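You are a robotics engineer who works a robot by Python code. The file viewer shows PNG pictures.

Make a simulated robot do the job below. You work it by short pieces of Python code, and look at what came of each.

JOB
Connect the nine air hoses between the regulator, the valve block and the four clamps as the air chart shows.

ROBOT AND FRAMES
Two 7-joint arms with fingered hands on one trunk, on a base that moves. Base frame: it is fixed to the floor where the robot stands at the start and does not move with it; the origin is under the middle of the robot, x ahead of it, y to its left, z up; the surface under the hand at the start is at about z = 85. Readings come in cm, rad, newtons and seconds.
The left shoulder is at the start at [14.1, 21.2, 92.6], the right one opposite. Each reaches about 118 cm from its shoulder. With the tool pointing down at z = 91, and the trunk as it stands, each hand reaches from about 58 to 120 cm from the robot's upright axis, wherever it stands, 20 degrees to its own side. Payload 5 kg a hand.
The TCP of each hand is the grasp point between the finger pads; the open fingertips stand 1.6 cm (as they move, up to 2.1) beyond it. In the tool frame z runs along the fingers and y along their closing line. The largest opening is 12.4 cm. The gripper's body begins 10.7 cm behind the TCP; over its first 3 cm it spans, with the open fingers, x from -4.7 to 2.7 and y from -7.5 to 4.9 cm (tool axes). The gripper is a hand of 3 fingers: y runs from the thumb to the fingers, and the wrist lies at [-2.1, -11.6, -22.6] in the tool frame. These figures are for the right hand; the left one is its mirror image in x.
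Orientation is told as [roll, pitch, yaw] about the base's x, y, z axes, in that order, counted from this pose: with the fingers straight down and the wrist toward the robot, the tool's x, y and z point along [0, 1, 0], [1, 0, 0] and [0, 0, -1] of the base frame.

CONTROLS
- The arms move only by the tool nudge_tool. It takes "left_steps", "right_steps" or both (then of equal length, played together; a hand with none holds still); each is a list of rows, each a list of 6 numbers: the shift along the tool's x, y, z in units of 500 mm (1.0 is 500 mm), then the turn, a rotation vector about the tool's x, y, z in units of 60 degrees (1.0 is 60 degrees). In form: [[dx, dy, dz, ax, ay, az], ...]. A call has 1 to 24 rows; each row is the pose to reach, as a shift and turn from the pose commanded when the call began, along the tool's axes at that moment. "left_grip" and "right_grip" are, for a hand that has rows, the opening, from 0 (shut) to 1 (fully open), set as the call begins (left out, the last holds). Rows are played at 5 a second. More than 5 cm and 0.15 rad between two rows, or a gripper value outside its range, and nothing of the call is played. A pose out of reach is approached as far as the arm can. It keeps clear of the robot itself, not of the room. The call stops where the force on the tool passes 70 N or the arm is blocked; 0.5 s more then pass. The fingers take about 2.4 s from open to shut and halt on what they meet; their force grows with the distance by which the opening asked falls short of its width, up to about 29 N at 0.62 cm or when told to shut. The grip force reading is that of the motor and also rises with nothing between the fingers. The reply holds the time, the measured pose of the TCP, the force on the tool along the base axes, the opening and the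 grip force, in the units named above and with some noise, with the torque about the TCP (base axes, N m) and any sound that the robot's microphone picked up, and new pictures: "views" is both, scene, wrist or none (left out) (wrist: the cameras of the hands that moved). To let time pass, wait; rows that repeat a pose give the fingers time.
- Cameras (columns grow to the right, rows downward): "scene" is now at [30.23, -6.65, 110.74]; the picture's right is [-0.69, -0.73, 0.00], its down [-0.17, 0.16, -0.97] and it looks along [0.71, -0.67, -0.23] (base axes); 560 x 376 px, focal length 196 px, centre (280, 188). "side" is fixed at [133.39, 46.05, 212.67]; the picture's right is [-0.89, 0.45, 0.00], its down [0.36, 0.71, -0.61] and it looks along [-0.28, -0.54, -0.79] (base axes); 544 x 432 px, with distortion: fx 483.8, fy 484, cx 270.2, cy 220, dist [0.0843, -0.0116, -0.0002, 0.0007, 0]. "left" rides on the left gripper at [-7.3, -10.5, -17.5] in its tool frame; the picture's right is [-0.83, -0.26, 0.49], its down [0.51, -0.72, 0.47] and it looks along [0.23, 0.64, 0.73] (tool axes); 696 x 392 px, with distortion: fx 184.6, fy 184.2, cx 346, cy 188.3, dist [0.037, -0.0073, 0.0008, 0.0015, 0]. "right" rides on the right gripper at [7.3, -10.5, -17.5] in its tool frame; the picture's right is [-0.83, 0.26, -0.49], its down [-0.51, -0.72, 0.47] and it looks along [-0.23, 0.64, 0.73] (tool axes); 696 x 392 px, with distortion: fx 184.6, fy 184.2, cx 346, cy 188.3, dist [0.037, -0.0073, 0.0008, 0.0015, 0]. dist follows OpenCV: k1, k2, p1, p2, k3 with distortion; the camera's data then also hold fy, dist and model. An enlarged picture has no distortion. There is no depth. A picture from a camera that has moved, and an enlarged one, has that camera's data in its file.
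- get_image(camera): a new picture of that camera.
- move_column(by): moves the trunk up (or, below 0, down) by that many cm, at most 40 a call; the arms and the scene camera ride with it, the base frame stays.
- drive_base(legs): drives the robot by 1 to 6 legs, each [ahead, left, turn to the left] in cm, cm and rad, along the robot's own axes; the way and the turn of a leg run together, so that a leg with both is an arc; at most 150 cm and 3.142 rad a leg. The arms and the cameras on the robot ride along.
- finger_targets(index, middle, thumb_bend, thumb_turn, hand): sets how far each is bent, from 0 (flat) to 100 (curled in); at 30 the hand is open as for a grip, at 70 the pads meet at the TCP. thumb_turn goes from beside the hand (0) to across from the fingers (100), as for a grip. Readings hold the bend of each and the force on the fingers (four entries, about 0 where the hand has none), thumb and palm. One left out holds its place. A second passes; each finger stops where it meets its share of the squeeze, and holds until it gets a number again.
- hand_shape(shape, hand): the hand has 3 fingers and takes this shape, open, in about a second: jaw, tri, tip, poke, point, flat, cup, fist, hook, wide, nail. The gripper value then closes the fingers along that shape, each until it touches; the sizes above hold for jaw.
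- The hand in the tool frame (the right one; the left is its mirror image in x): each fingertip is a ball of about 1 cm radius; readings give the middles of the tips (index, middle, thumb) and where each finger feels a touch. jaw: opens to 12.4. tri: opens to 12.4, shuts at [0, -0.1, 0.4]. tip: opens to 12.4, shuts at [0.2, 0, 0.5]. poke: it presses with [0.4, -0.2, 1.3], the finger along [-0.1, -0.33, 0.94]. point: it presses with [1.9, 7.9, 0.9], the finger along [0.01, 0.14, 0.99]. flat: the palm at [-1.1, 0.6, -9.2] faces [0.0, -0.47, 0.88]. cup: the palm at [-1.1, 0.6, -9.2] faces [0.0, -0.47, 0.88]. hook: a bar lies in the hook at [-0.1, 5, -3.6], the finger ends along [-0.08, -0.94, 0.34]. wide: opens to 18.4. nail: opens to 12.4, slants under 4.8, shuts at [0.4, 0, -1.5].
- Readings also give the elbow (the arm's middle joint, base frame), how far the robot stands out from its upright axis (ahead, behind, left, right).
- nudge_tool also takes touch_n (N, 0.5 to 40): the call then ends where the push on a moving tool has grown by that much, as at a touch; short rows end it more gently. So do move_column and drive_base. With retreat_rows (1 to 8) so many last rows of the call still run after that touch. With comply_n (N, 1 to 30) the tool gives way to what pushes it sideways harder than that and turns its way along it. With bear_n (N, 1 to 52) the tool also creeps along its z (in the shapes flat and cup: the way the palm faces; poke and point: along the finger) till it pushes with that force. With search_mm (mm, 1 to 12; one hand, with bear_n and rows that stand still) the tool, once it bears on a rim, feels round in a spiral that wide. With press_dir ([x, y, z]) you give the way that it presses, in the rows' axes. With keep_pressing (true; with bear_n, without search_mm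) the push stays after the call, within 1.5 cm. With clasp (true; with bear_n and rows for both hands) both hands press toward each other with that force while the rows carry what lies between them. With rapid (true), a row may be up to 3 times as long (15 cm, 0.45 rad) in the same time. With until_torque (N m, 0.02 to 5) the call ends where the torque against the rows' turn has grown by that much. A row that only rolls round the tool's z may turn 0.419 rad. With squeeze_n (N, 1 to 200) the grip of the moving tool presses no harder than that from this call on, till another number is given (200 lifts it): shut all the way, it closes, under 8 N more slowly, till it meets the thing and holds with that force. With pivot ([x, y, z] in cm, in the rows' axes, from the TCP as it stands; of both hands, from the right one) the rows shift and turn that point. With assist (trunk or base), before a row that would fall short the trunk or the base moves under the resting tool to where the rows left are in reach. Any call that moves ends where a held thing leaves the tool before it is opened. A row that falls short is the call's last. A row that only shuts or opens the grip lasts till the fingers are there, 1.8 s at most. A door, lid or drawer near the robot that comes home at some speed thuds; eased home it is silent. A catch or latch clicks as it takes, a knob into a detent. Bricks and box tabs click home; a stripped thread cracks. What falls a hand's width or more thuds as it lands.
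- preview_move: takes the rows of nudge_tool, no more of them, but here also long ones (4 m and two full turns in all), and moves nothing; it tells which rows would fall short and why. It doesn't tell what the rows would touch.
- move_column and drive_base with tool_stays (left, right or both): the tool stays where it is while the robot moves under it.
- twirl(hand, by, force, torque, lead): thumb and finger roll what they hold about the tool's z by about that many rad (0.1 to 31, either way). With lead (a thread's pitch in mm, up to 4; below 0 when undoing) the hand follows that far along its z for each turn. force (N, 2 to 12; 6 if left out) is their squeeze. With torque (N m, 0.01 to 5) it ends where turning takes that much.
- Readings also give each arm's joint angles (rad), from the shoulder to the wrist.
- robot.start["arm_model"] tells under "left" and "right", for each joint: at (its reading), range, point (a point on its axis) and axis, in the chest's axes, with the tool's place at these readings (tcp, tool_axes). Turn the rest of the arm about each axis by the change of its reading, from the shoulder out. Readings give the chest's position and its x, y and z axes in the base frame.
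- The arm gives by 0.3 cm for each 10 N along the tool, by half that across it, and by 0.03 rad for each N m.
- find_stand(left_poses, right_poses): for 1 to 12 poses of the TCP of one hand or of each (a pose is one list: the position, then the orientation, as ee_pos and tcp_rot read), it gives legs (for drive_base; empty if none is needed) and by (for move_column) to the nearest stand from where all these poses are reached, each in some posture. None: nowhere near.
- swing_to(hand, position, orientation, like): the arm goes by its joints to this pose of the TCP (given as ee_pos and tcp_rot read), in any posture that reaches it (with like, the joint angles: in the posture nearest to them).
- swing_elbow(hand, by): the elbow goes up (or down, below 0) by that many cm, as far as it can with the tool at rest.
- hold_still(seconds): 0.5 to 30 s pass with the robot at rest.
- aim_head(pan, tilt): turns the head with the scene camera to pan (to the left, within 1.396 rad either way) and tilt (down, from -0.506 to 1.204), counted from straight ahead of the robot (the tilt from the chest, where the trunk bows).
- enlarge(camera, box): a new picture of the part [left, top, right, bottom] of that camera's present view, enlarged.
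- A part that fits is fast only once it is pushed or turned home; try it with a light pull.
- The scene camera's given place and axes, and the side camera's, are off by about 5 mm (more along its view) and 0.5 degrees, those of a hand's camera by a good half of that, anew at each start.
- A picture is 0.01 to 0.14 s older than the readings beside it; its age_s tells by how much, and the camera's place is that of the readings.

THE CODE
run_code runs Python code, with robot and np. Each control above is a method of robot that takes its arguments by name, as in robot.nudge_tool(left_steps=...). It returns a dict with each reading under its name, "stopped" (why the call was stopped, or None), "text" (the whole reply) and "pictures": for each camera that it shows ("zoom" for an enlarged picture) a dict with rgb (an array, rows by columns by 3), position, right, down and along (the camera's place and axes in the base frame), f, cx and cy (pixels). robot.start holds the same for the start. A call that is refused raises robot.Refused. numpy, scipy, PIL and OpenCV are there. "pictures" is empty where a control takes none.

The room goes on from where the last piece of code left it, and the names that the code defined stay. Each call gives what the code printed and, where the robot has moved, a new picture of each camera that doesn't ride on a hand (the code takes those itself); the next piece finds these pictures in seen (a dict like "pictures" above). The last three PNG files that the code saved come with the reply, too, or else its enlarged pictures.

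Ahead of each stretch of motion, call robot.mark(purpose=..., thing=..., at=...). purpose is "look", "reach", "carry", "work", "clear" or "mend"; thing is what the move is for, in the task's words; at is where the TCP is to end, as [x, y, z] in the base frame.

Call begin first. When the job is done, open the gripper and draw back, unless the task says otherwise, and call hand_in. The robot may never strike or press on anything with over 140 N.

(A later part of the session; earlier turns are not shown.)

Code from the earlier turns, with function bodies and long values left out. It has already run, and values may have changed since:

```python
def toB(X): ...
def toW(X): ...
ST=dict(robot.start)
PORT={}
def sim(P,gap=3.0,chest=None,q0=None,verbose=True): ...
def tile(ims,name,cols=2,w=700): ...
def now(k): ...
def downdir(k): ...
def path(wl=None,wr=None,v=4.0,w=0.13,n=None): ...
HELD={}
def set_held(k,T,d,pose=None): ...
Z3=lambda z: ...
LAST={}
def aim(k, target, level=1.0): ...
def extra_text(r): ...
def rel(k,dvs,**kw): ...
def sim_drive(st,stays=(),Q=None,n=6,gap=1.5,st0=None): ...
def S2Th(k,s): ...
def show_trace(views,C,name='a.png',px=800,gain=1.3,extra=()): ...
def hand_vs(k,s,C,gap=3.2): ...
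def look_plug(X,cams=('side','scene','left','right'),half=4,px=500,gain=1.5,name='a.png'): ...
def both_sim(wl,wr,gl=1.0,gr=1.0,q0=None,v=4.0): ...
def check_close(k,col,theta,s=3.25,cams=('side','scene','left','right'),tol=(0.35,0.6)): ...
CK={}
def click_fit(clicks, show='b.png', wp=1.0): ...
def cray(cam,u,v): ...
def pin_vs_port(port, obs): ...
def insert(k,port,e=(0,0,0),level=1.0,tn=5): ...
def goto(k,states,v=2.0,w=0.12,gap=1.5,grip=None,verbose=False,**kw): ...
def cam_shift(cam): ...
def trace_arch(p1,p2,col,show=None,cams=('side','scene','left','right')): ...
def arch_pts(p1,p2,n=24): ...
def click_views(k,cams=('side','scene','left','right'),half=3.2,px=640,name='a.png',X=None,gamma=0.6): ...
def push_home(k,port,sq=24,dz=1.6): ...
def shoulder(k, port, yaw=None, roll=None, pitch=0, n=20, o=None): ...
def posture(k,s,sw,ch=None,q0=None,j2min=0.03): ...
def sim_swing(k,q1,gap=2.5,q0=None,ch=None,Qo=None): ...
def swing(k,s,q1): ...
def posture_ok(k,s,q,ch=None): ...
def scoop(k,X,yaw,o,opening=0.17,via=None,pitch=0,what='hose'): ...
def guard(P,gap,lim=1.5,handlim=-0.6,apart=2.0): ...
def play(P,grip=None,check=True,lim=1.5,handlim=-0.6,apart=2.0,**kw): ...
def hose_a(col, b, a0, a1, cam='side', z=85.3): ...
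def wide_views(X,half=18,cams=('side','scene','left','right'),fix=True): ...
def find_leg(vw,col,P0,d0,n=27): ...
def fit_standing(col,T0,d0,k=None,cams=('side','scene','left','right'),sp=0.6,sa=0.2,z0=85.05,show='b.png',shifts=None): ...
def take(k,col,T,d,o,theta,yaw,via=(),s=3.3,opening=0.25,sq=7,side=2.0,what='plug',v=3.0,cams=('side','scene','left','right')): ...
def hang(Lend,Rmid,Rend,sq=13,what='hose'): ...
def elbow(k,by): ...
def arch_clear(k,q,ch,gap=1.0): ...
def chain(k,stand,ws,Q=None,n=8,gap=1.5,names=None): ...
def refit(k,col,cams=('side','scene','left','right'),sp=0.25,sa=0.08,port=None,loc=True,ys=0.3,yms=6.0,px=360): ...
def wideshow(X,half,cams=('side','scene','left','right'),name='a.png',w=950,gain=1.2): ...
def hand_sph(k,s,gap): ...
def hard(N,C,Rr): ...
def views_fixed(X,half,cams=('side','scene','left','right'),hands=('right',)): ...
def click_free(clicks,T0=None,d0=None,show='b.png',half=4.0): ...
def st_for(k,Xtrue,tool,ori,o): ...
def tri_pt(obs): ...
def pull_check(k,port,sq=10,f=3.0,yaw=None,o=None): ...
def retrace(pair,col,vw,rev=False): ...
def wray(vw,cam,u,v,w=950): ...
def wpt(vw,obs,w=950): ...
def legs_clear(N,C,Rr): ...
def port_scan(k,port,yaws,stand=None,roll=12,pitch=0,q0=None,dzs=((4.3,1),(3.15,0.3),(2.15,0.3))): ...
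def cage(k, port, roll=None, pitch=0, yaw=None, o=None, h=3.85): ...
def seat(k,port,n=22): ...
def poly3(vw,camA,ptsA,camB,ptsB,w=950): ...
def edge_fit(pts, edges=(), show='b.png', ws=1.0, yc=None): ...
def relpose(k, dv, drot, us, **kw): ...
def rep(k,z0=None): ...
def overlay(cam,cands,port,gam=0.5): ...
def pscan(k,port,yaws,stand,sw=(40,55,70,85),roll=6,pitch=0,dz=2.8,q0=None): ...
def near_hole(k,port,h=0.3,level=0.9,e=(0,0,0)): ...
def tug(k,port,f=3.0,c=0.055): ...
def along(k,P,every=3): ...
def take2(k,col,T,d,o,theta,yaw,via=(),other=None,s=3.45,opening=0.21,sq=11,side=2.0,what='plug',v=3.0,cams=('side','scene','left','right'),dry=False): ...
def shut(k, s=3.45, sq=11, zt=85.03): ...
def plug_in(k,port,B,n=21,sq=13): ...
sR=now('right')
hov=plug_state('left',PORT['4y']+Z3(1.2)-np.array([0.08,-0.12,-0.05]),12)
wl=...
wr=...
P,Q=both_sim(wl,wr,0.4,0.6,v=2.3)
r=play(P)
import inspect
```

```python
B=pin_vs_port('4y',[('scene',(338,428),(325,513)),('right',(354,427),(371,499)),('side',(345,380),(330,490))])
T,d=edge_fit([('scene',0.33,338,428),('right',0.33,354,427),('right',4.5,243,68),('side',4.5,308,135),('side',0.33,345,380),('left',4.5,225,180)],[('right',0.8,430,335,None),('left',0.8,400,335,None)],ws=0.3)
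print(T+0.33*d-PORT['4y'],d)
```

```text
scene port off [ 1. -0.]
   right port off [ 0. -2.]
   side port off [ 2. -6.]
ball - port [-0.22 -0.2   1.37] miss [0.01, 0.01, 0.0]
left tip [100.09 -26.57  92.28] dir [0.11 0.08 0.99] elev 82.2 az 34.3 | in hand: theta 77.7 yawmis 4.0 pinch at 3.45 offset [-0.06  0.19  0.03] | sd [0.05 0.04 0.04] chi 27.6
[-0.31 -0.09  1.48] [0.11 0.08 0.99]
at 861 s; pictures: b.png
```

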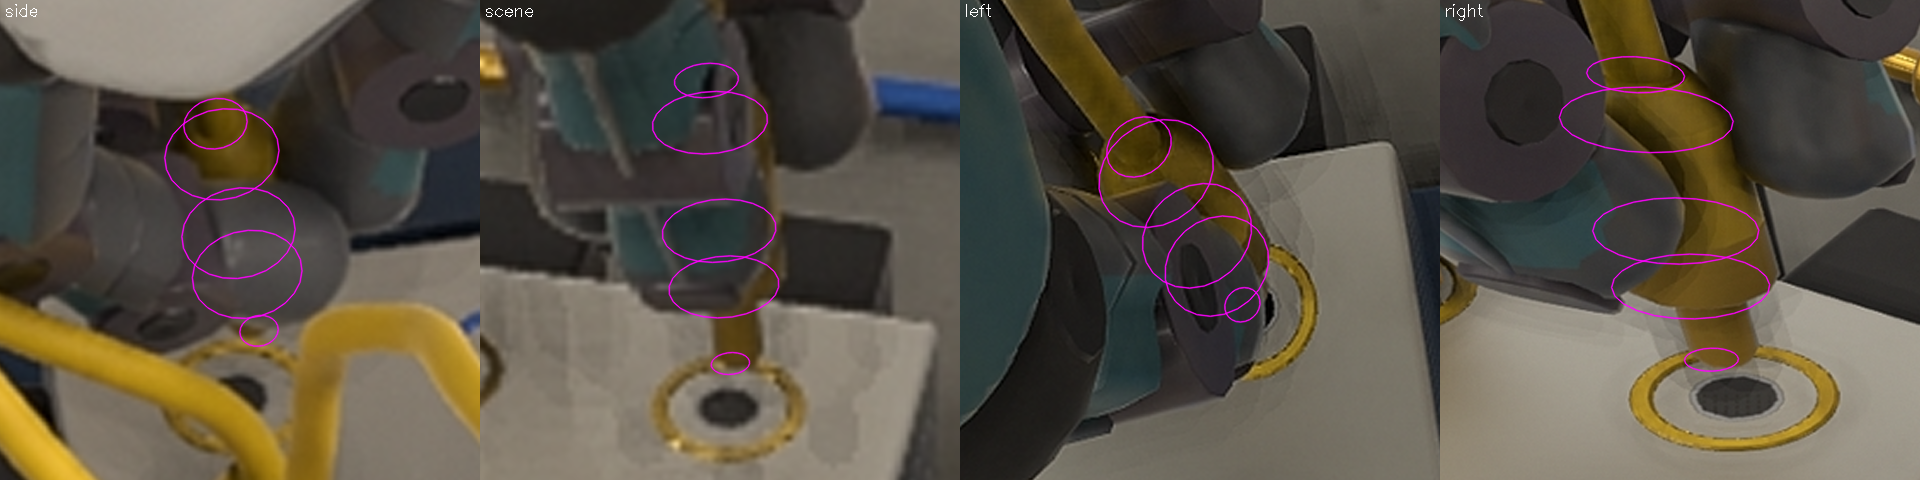

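```python
d=np.array([0.105,0.06,0.99]); d/=np.linalg.norm(d); pose=CK['pose']
LAST['left']=(B-0.33*d,d,pose); set_held('left',B-0.33*d,d,pose)
near_hole('left','4y',h=0.25,level=0.8)
print(now('left'),ST['left_wrist_force'])
click_views('left',X=PORT['4y']+Z3(1),half=2)
```

```text
left S [100.16 -26.04  95.08 -13.24  -1.78  11.96] gap 0.0 grip 7.5 tips [-1.28, 1.02, 0.69] [0.21, -1.31, 0.41] ff 10.1 8.4 touch [[-0.77, 0.7, 0.38], [0.63, 0.11, 0.56], [0.03, -0.46, 0.41]] F [1.1, -0.5, 1.5]
[100.16 -26.04  95.08 -13.24  -1.78  11.96] [1.1, -0.5, 1.5]
left ports ['Db', 'Cb', '4b', '3b', '1b'] shift [ 0.09 -0.21 -0.11] | vs cmd [ 0.02 -0.09  0.04]
right ports ['Db', 'Cb', '4b', '3b'] shift [0.04 0.11 0.09] | vs cmd [-0.11  0.16 -0.24]
scene ports ['Db', 'Cb', '4b', '3b'] shift [-0.03  0.07  0.04]
['side', 'scene', 'left', 'right']
at 863 s; pictures: scene, side, a.png
```

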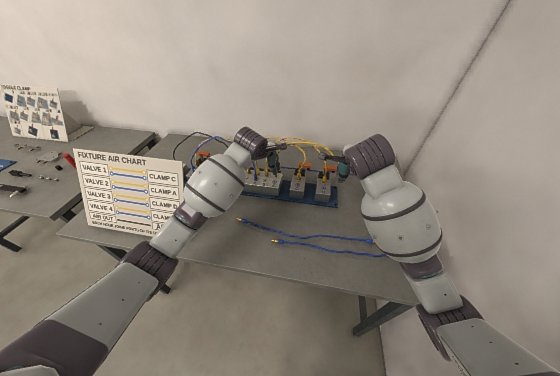

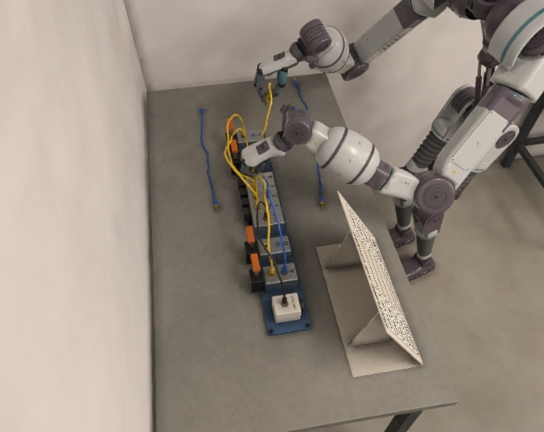

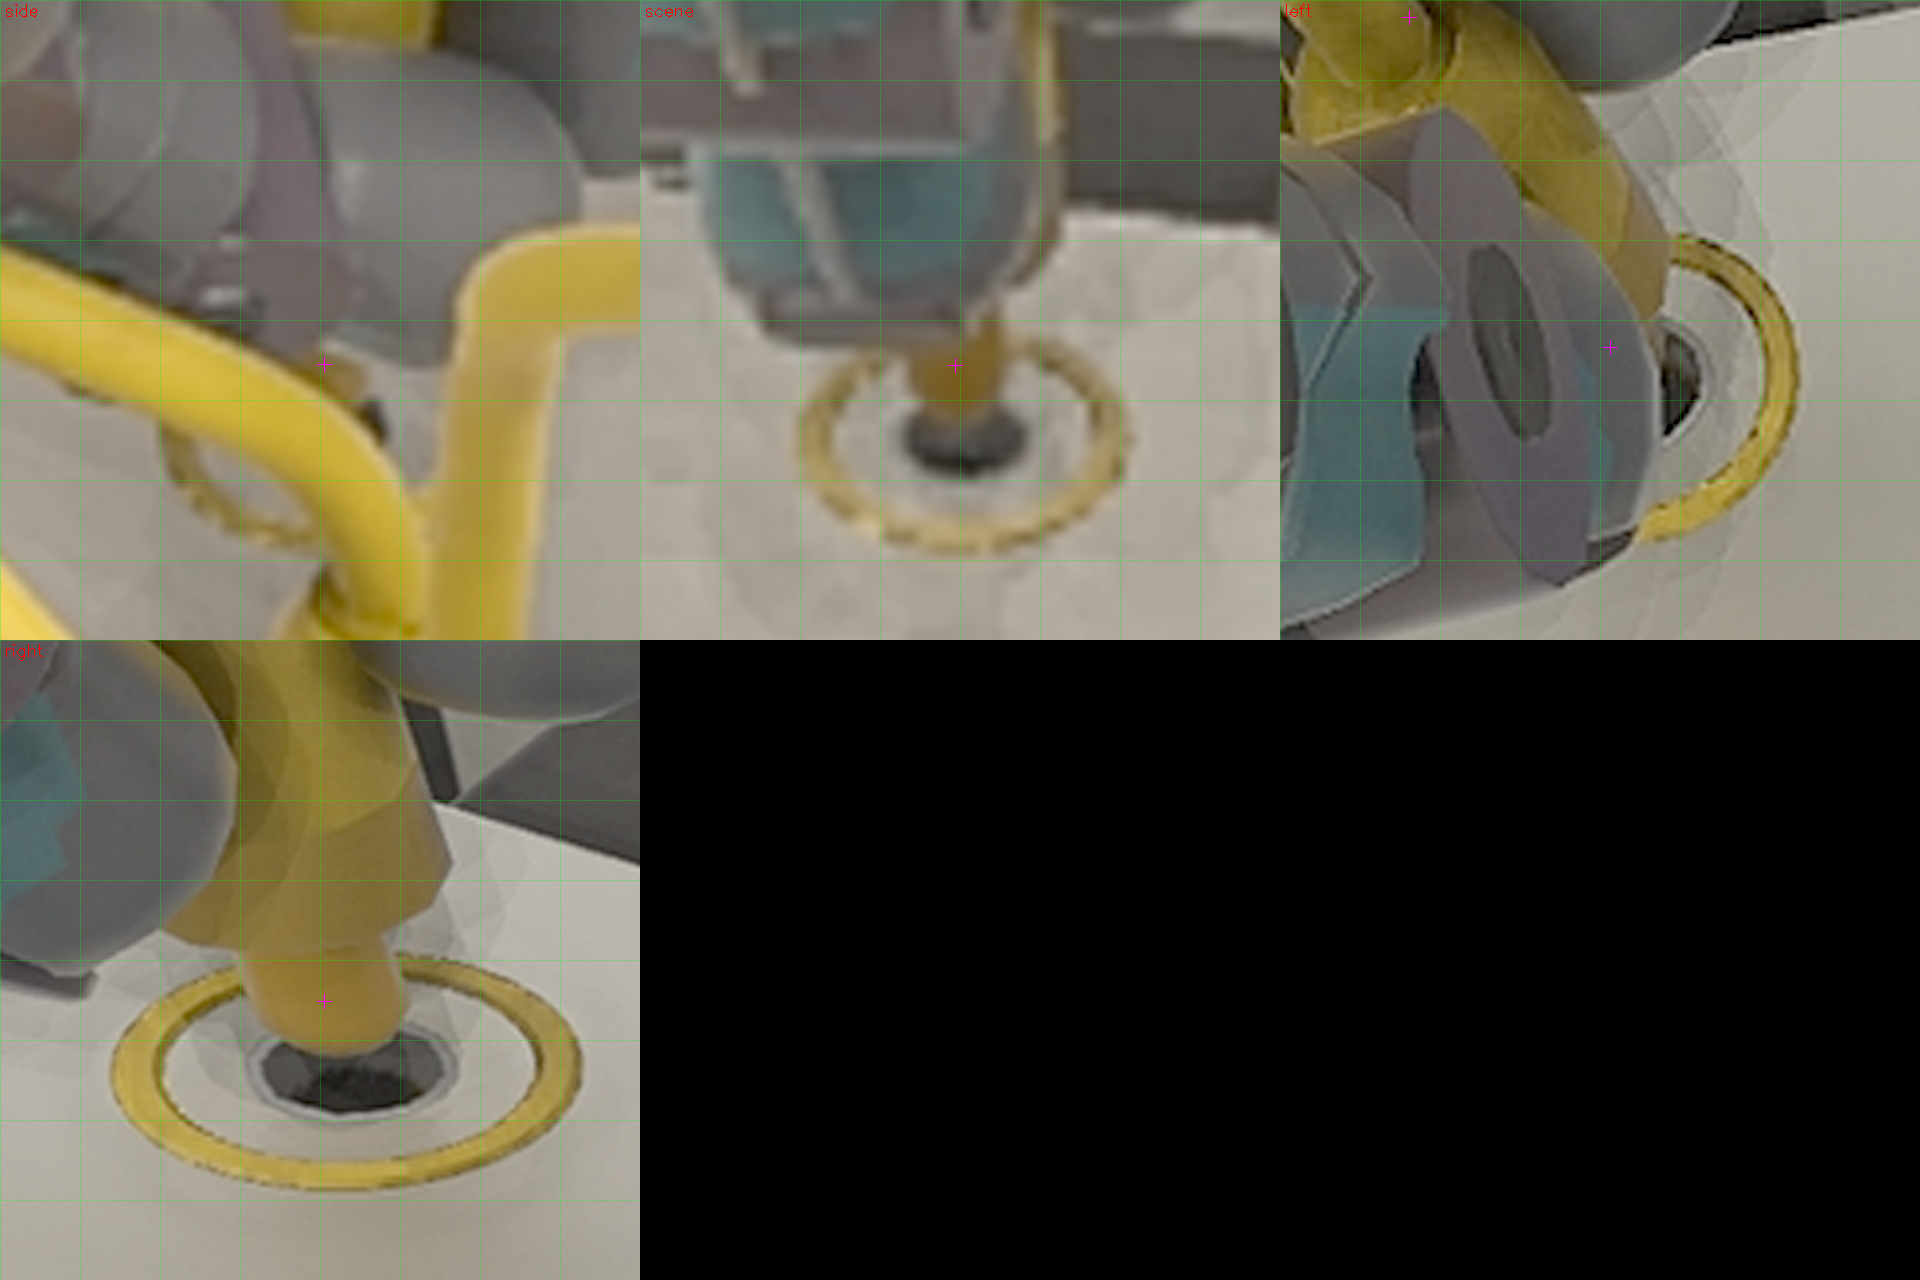

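```python
B=pin_vs_port('4y',[('scene',(316,378),(326,440)),('right',(329,358),(352,431))])
if np.linalg.norm((B-PORT['4y'])[:2])<0.25:
    ok=plug_in('left','4y',B,sq=13); print(ok)
```

```text
scene port off [3. 1.]
   right port off [ 1. -0.]
ball - port [0.09 0.09 0.48] miss [0.04, 0.04]
  > stops so far: 1 | stopped in row 7 (left hand): the force on the tool changed by as much as was asked; the commanded pose now lies on the row's line, as far along as the tool got
left S [100.13 -26.02  94.17 -13.06  -2.12  12.13] gap 0.0 grip 11.3 tips [-1.34, 0.9, 0.75] [0.09, -1.29, 0.4] ff 12.3 11.6 touch [[-0.93, 0.66, 0.3], [0.57, 0.17, 0.81], [-0.03, -0.5, 0.48]] F [0.2, 1.2, -0.2]
   sank 0.91 F [-0.16  1.21 -0.2 ] M [ 0.09 -0.03  0.  ] [12.3, 10.1, 0.1, 0.0, 11.6, 0.0] [[-1.34, 0.9, 0.75], [1.34, 0.02, 0.3], [0.09, -1.29, 0.4]]
depth 0.76
  > stops so far: 1
left S [100.16 -26.15  93.75 -13.41  -2.41  11.96] gap 0.0 grip 12.8 tips [-1.46, 0.72, 0.65] [0.25, -1.24, 0.37] ff 14.3 17.3 touch [[-0.89, 0.47, 0.14], [0.64, -0.15, 0.3], [0.19, -0.51, 0.42]] F [-2.01, 0.68, 12.41]
   sank 1.33 F [-2.12  0.06 12.41] M [ 0.06  0.01 -0.01] [14.3, 8.3, 0.0, 0.0, 17.3, 0.0] [[-1.46, 0.72, 0.65], [1.27, -0.26, 0.29], [0.25, -1.24, 0.37]]
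False
at 866 s; pictures: scene, side
```

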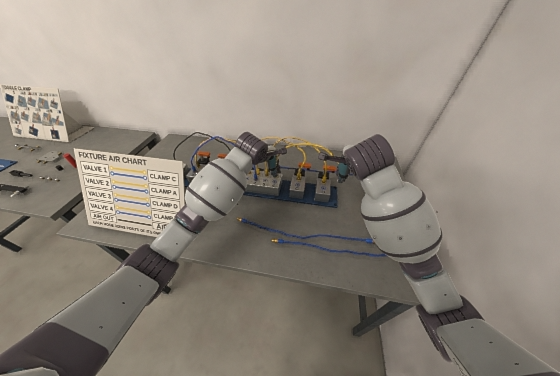

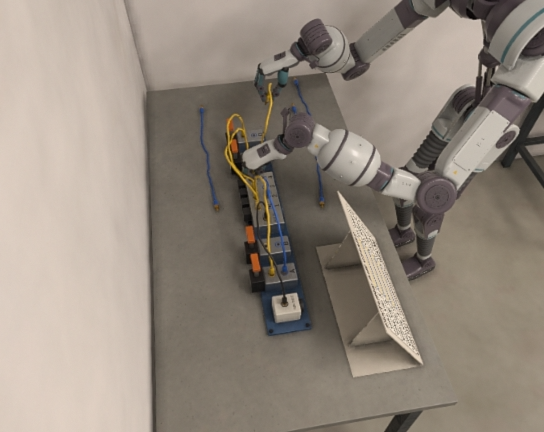

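```python
click_views('left',X=PORT['4y']+Z3(1.5),half=2.6)
```

```text
left ports ['Db', 'Cb', '4b', '3b', '1b'] shift [ 0.09 -0.12 -0.1 ] | vs cmd [-0.07 -0.22 -0.12]
right ports ['Db', 'Cb', '4b', '3b'] shift [-0.06  0.06  0.02] | vs cmd [-0.31  0.15 -0.17]
scene ports ['Db', 'Cb', '4b', '3b'] shift [-0.03  0.07  0.03]
['side', 'scene', 'left', 'right']
at 866 s; pictures: a.png
```

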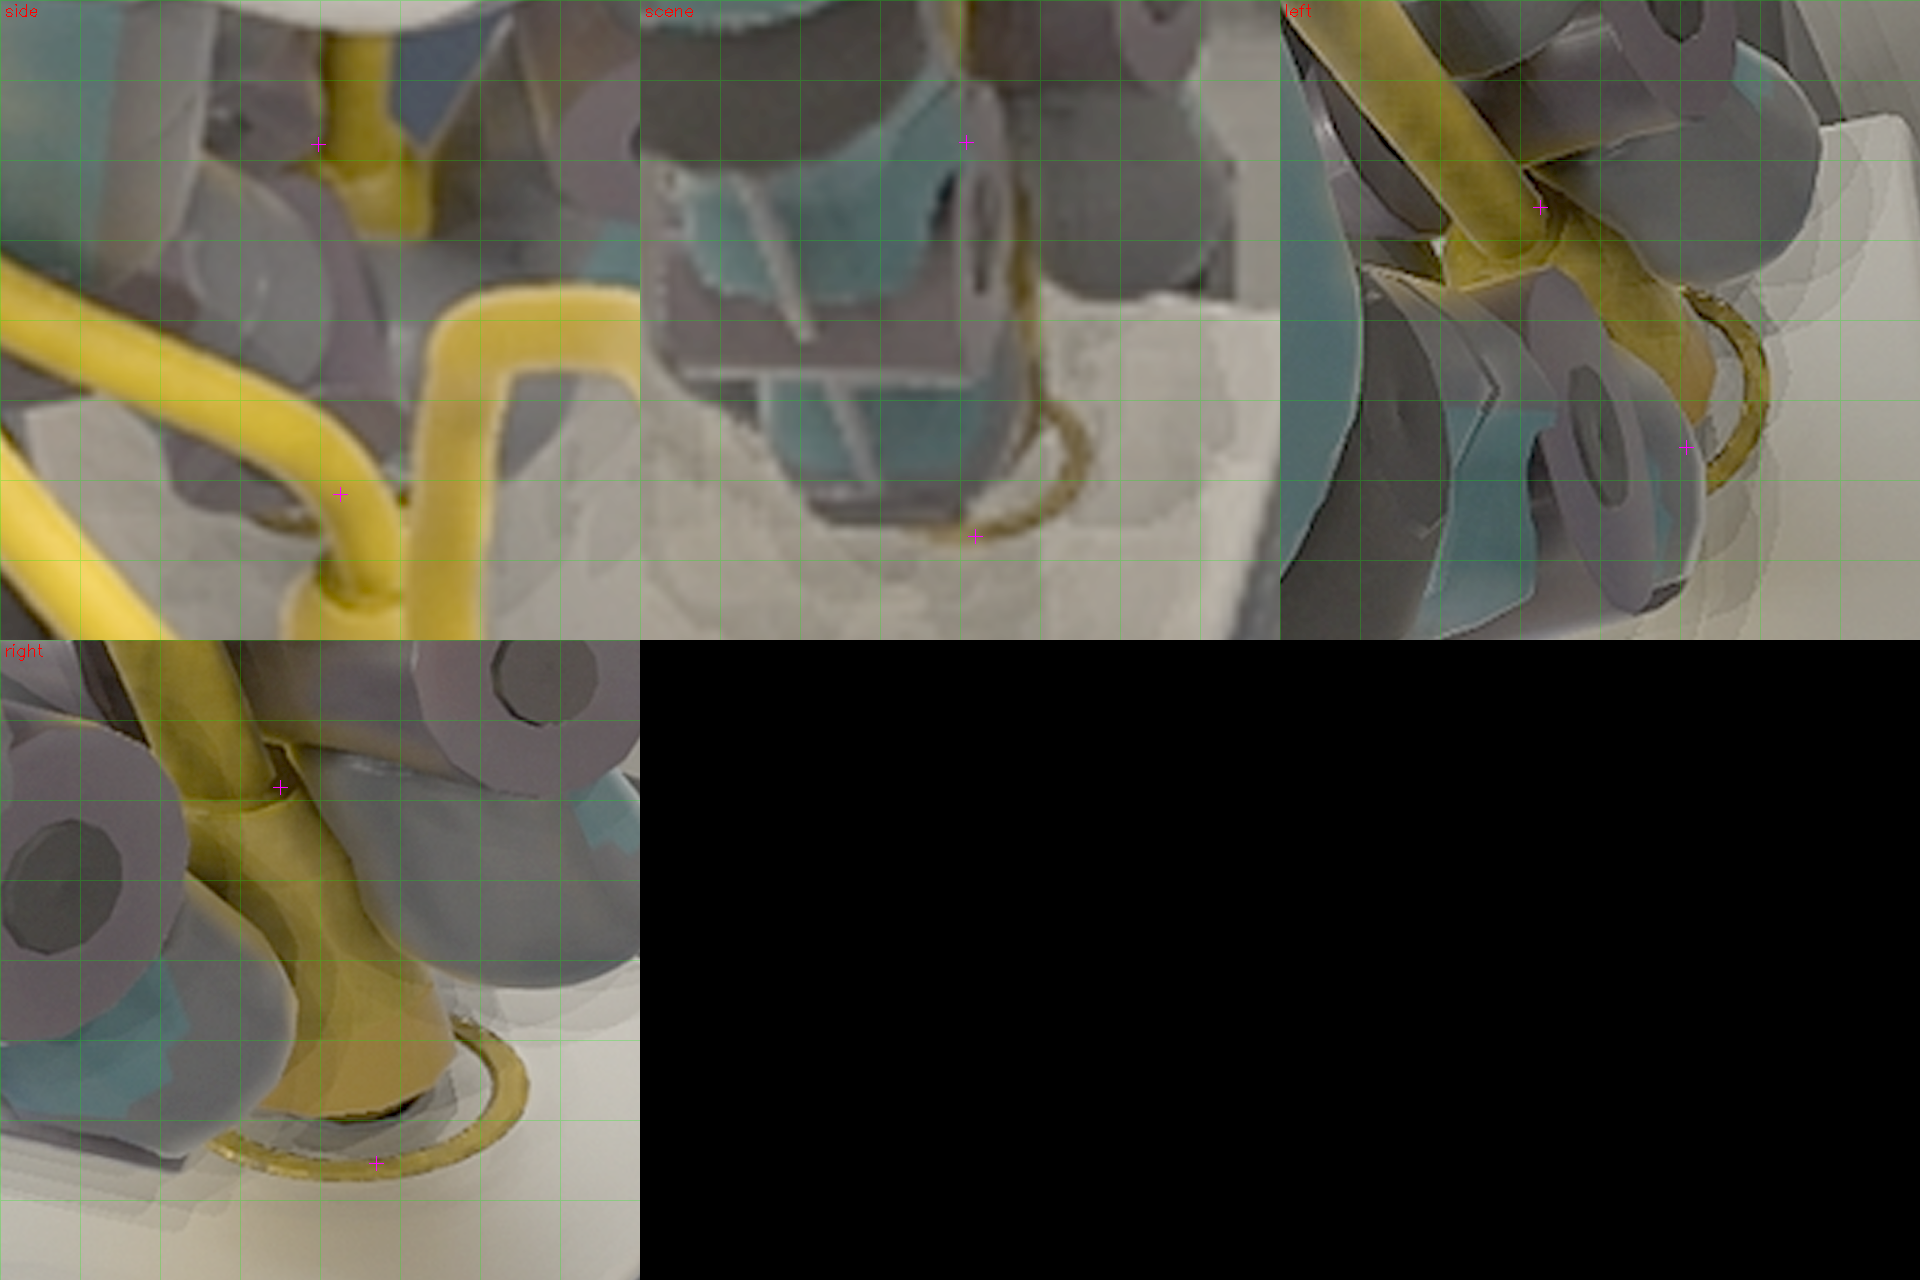

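```python
robot.mark(purpose='work',thing='press the yellow plug home in valve port 4',at=toW(PORT['4y']+Z3(2.3)).tolist())
z0=now('left')[2]
r=relpose('left',[0,0,0],[0,0,0],(1,)*5,bear_n=21,press_dir=downdir('left'),squeeze_n=13,left_grip=0.0); rep('left',z0)
print('snap' in r['text'])
```

```text
> stops so far: 1
left S [100.16 -26.25  93.67 -13.46  -2.35  12.02] gap 0.0 grip 13.2 tips [-1.46, 0.72, 0.65] [0.25, -1.24, 0.37] ff 14.7 17.4 touch [[-0.87, 0.51, 0.06], [0.64, -0.09, 0.29], [0.23, -0.51, 0.45]] F [-2.65, 0.67, 19.15]
   sank 0.08 F [-2.73 -0.14 19.15] M [ 0.13  0.05 -0.02] [14.7, 9.4, 0.0, 0.0, 17.4, 0.1] [[-1.46, 0.72, 0.65], [1.27, -0.26, 0.29], [0.25, -1.24, 0.37]]
False
at 868 s; pictures: scene, side
```

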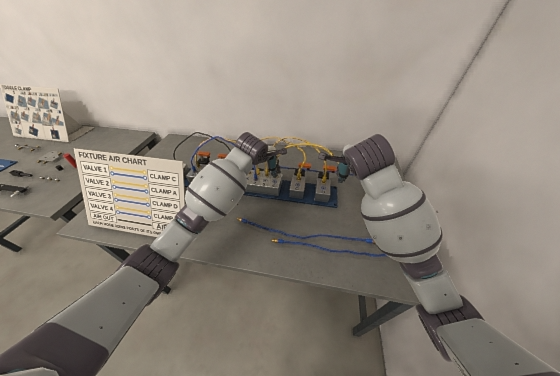

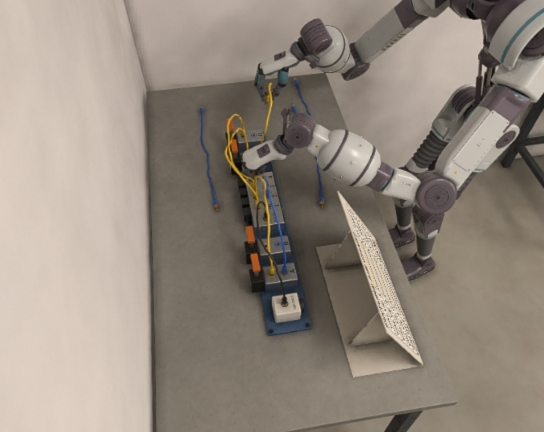

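```python
click_views('left',X=PORT['4y']+Z3(1.5),half=2.6)
```

```text
left ports ['Db', 'Cb', '4b', '3b', '1b'] shift [ 0.16 -0.18 -0.11] | vs cmd [-0.04 -0.1  -0.16]
right ports ['Db', 'Cb', '4b', '3b'] shift [ 0.11 -0.    0.04] | vs cmd [-0.32  0.12 -0.12]
scene ports ['Db', 'Cb', '4b', '3b'] shift [-0.03  0.07  0.03]
['side', 'scene', 'left', 'right']
at 868 s; pictures: a.png
```

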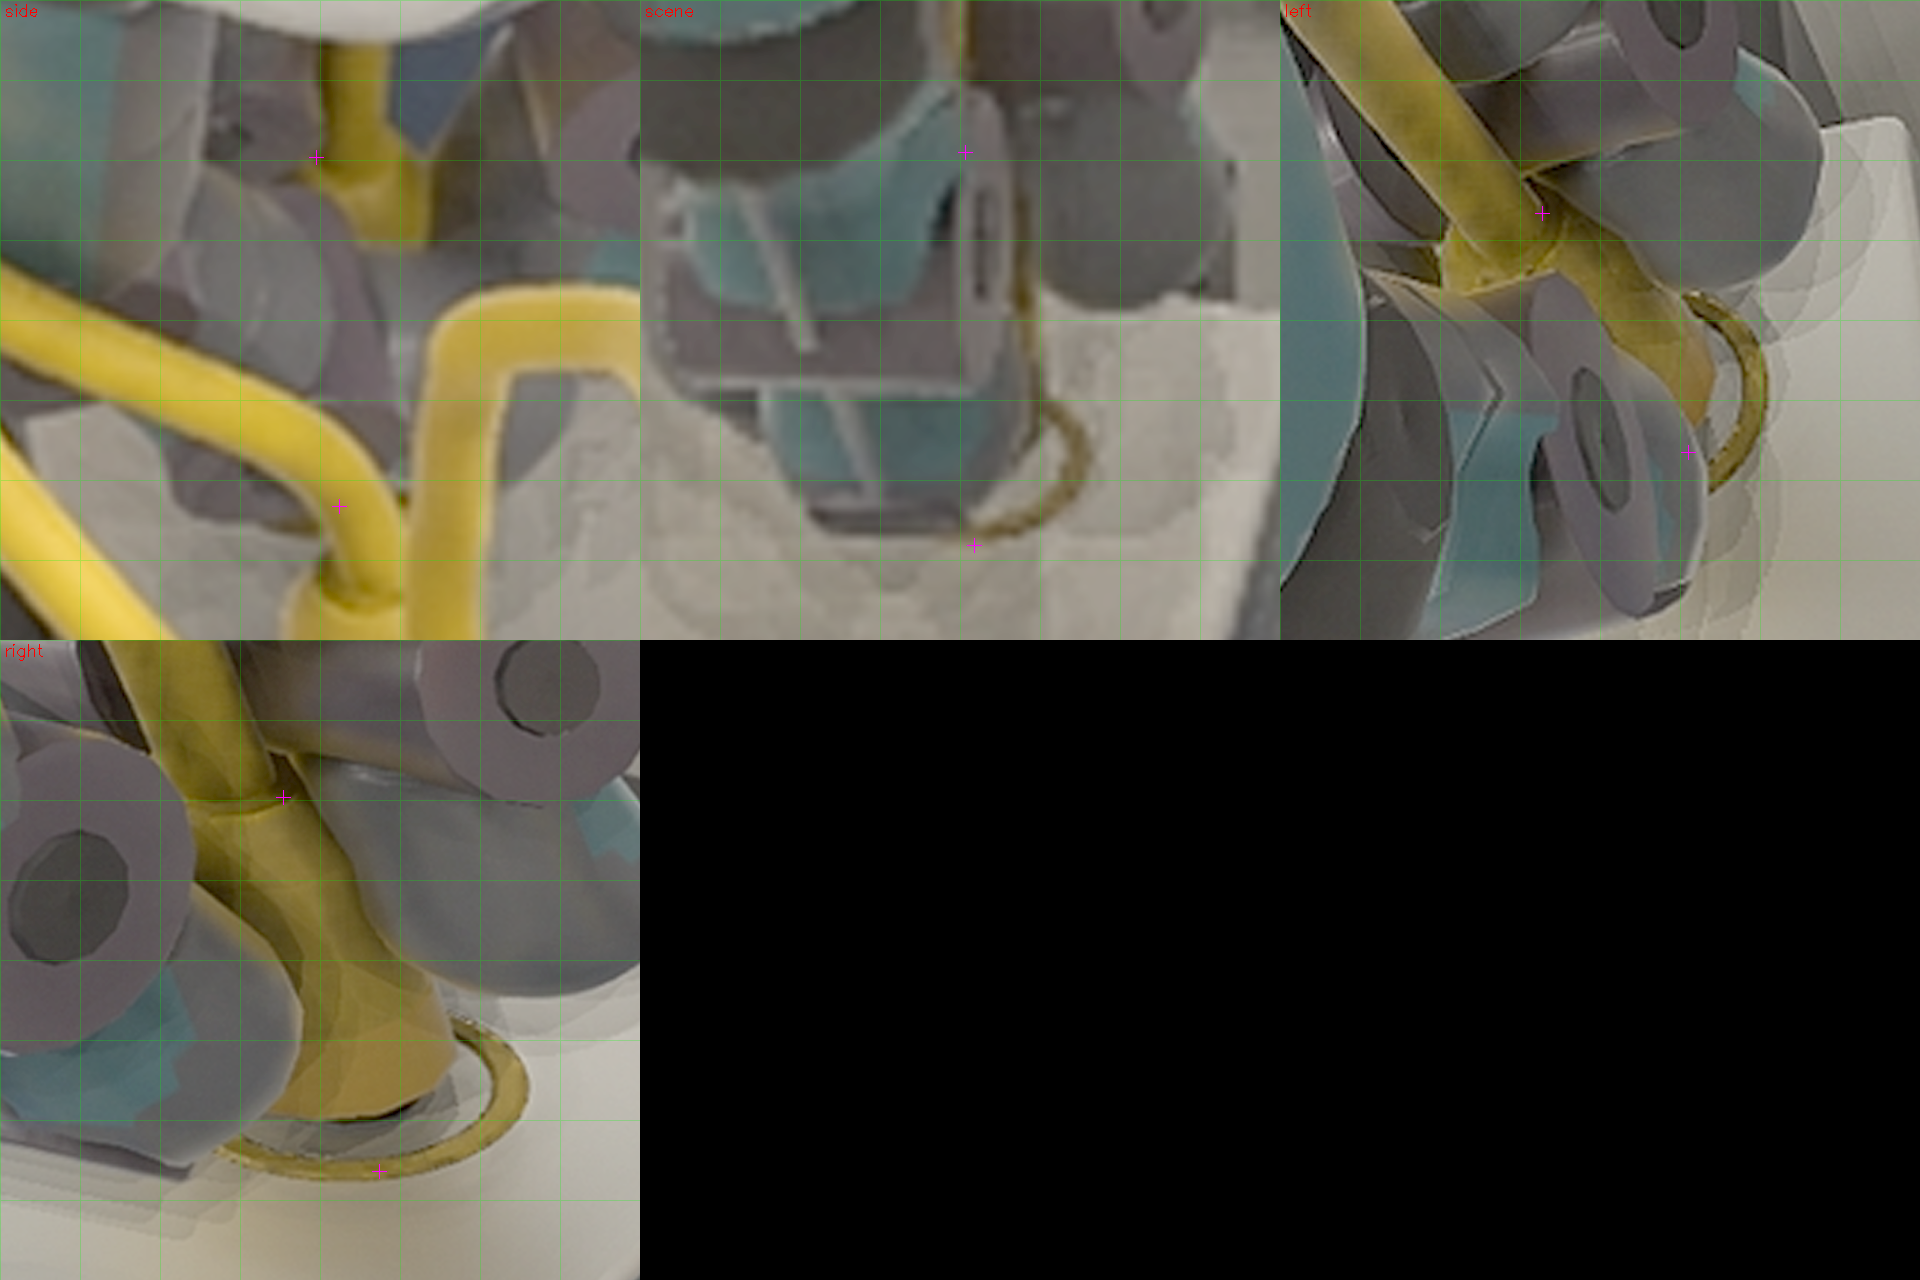

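```python
Xt=pin_vs_port('4y',[('right',(236,152),None),('side',(355,158),None),('left',(250,238),None)])
dd=Xt-PORT['4y']; dd/=np.linalg.norm(dd); print(dd)
T1=Xt-4.5*dd
ims=overlay('right',[(T1,dd),(PORT['4y']-Z3(1.3),(0,0,1)),(PORT['4y']-Z3(0.9),(0,0,1))],'4y')+overlay('left',[(T1,dd),(PORT['4y']-Z3(1.3),(0,0,1)),(PORT['4y']-Z3(0.9),(0,0,1))],'4y')
tile(ims,'b.png',cols=3,w=640)
```

```text
ball - port [-0.3   0.04  3.45] miss [0.05, 0.05, 0.04]
[-0.09  0.01  1.  ]
at 868 s; pictures: b.png
```

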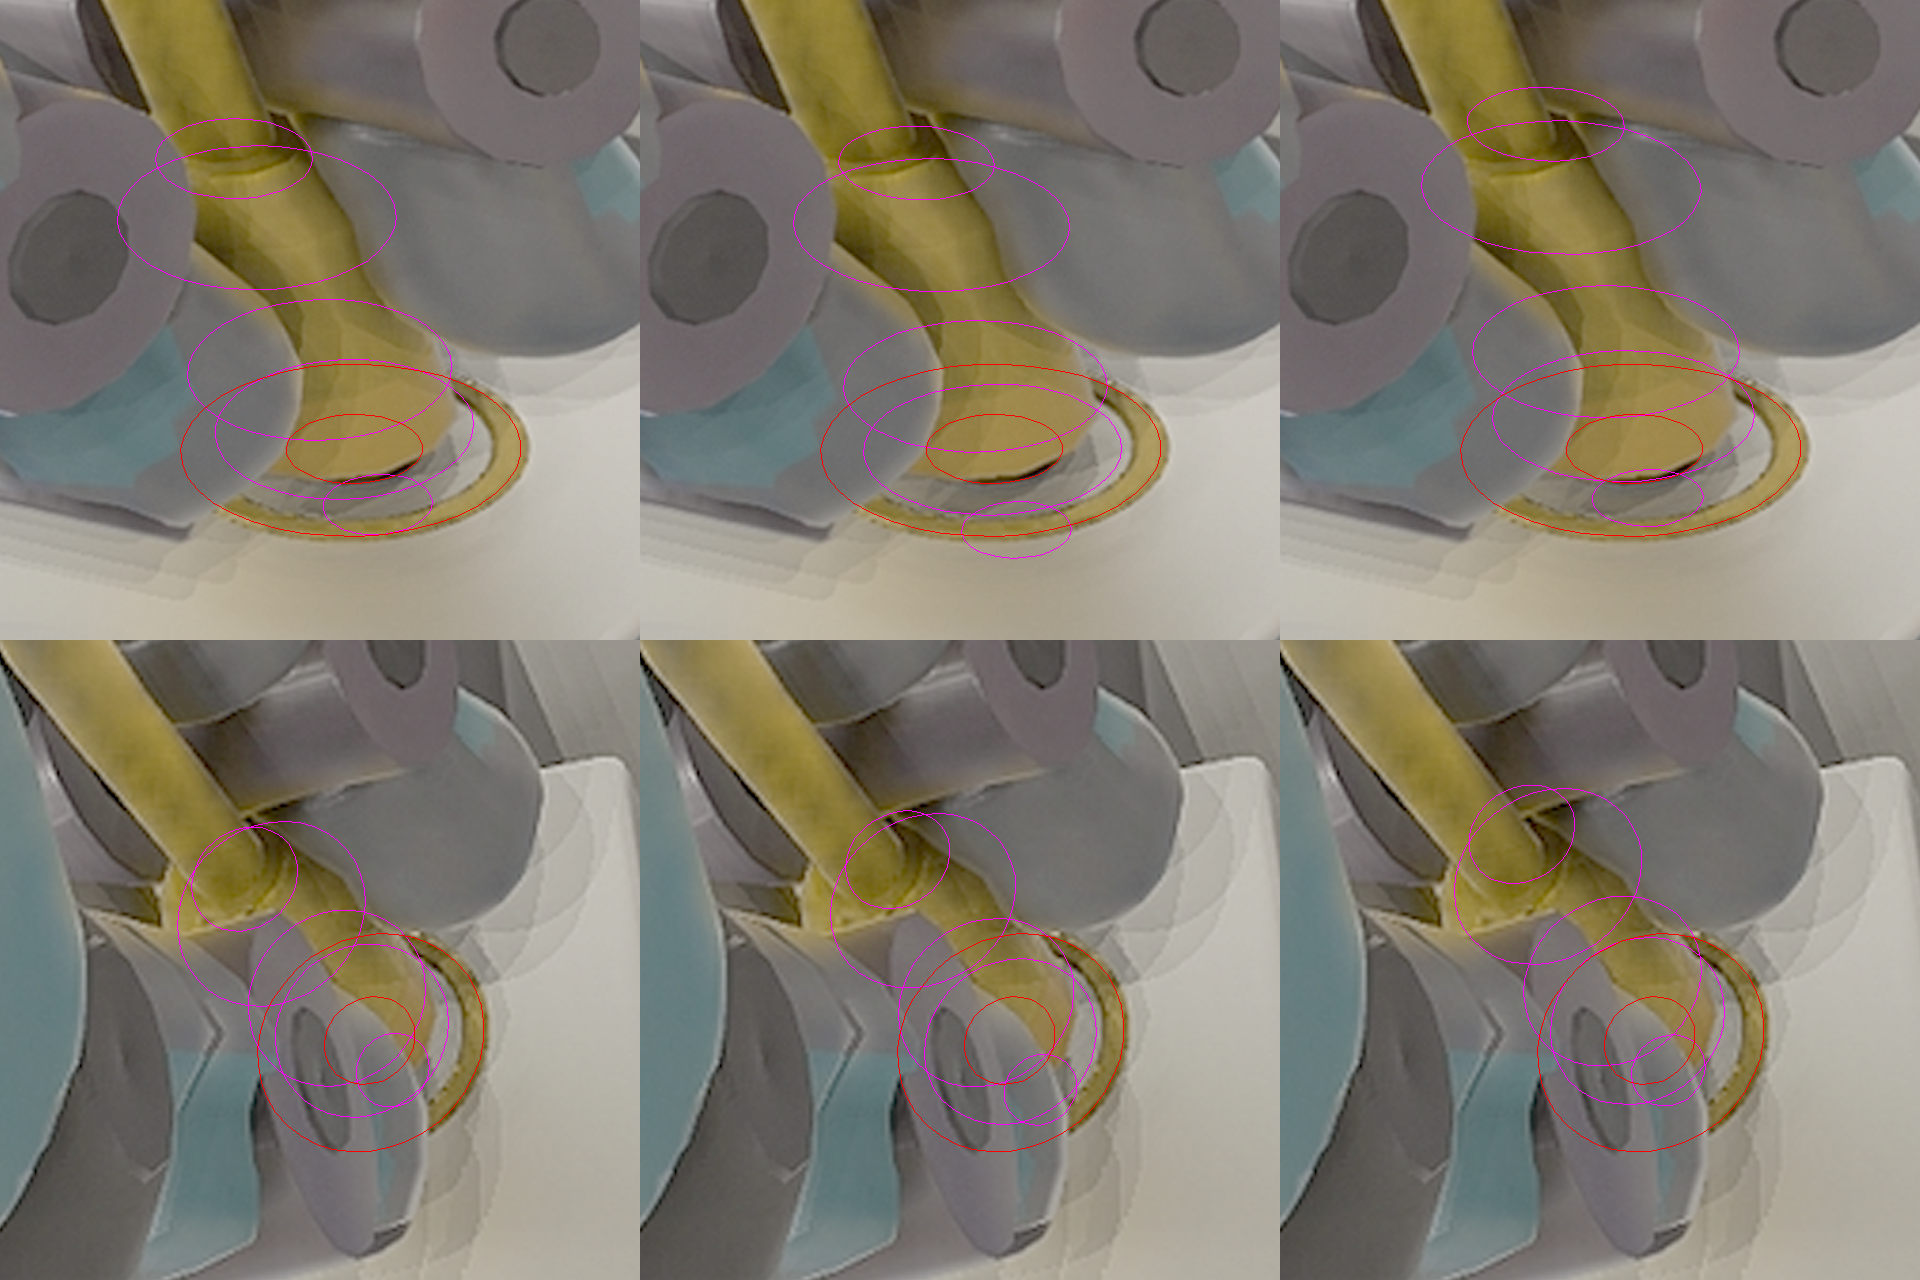

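```python
z0=now('left')[2]
r=relpose('left',[0.28,-0.02,0],[0,0,0],(0.5,1,1,1,1),bear_n=23,press_dir=downdir('left'),squeeze_n=13,left_grip=0.0); rep('left',z0)
print('snap' in r['text'])
```

```text
> heard: snap | stops so far: 1
left S [100.36 -26.21  93.19 -13.35  -2.23  11.96] gap 0.0 grip 13.0 tips [-1.48, 0.56, 0.57] [0.25, -1.34, 0.35] ff 14.4 20.9 touch [[-0.88, 0.51, -0.17], [0.69, -0.23, 0.42], [0.2, -0.42, 0.46]] F [-6.12, 2.36, 17.76]
   sank 0.48 F [-6.54  0.46 17.76] M [ 0.12  0.11 -0.02] [14.4, 10.5, 0.1, 0.0, 20.9, 0.0] [[-1.48, 0.56, 0.57], [1.3, -0.31, 0.2], [0.25, -1.34, 0.35]]
True
at 869 s; pictures: scene, side
```

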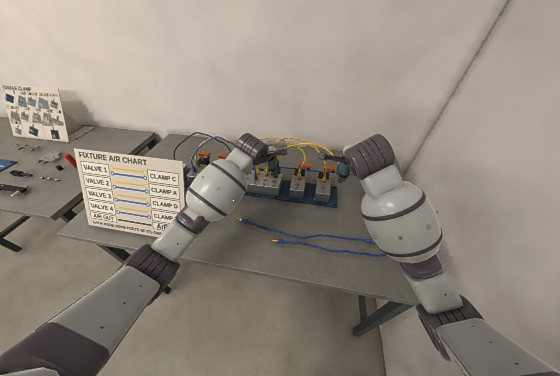

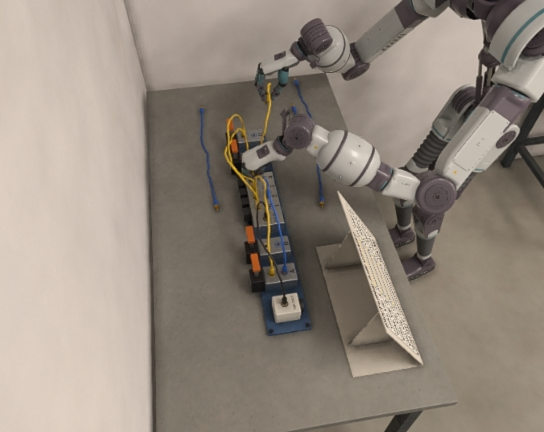

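```python
def tug(k,port,f=3.0,c=0.055):
    robot.mark(purpose='work',thing='light pull on the plug in port '+port,at=toW(PORT[port]+Z3(2.6)).tolist())
    Fv=toB(np.array(ST[k+'_wrist_force'],float)); F=Fv[2]; z0=now(k)[2]; side=np.r_[np.clip(Fv[:2]*0.035,-0.25,0.25),0]*(np.linalg.norm(Fv[:2])>3)
    r=rel(k,[Z3(0.6*c*F)+0.6*side]+[Z3(c*F)+side]*3); rep(k,z0)
    for i in range(3):
        F=ST.get(k+'_mean force',ST[k+'_wrist_force'])[2]
        if F<-2.0: break
        dz=float(np.clip((F+f)*0.045,0.1,0.35)); r=rel(k,[Z3(dz)]*3); rep(k,z0)
    F=ST[k+'_mean force'][2]; rise=now(k)[2]-z0; print('pull %.1f N, hand rose %.2f'%(-F,rise)); return F<-2.0 and rise<0.5
print(tug('left','4y'))
click_views('left',X=PORT['4y']+Z3(1.5),half=2.6)
```

```text
> stops so far: 1
left S [100.19 -26.11  93.37 -13.18  -2.01  12.08] gap 0.0 grip 13.4 tips [-1.49, 0.72, 0.58] [0.24, -1.29, 0.42] ff 14.6 15.7 touch [[-0.93, 0.58, -0.08], [0.67, -0.08, 0.36], [0.24, -0.43, 0.38]] F [-1.04, -0.24, 4.55]
   sank -0.18 F [-0.92 -0.53  4.55] M [ 0.11  0.08 -0.01] [14.6, 10.1, 0.0, 0.0, 15.7, 0.0] [[-1.49, 0.72, 0.58], [1.29, -0.15, 0.21], [0.24, -1.29, 0.42]]
  > stops so far: 1
left S [100.17 -26.08  93.41 -13.35  -1.95  12.08] gap 0.0 grip 13.3 tips [-1.49, 0.72, 0.58] [0.24, -1.29, 0.42] ff 18.0 14.4 touch [[-0.95, 0.62, -0.04], [0.61, 0.06, 0.51], [0.2, -0.58, 0.45]] F [-1.14, -1.14, -1.31]
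   sank -0.22 F [-0.76 -1.42 -1.31] M [ 0.13  0.02 -0.02] [18.0, 13.2, 0.0, 0.0, 14.4, 0.1] [[-1.49, 0.72, 0.58], [1.29, -0.15, 0.21], [0.24, -1.29, 0.42]]
  > stops so far: 1
left S [100.18 -26.08  93.32 -13.29  -1.89  12.13] gap 0.0 grip 13.3 tips [-1.53, 0.8, 0.68] [0.24, -1.29, 0.42] ff 16.5 15.1 touch [[-0.88, 0.68, 0.08], [0.61, 0.0, 0.5], [0.14, -0.51, 0.38]] F [-2.27, -0.43, -3.59]
   sank -0.13 F [-2.04 -1.08 -3.59] M [ 0.17  0.03 -0.01] [16.5, 13.9, 0.0, 0.0, 15.1, 0.0] [[-1.53, 0.8, 0.68], [1.24, -0.23, 0.29], [0.24, -1.29, 0.42]]
pull 3.6 N, hand rose 0.13
True
left ports ['Db', 'Cb', '4b', '3b', '1b'] shift [ 0.16 -0.2  -0.17] | vs cmd [-0.05 -0.26 -0.07]
right ports ['Db', 'Cb', '4b', '3b'] shift [-0.02  0.1   0.13] | vs cmd [-0.07  0.19 -0.16]
scene ports ['Db', 'Cb', '4b', '3b'] shift [-0.03  0.06  0.03]
['side', 'scene', 'left', 'right']
at 871 s; pictures: scene, side, a.png
```

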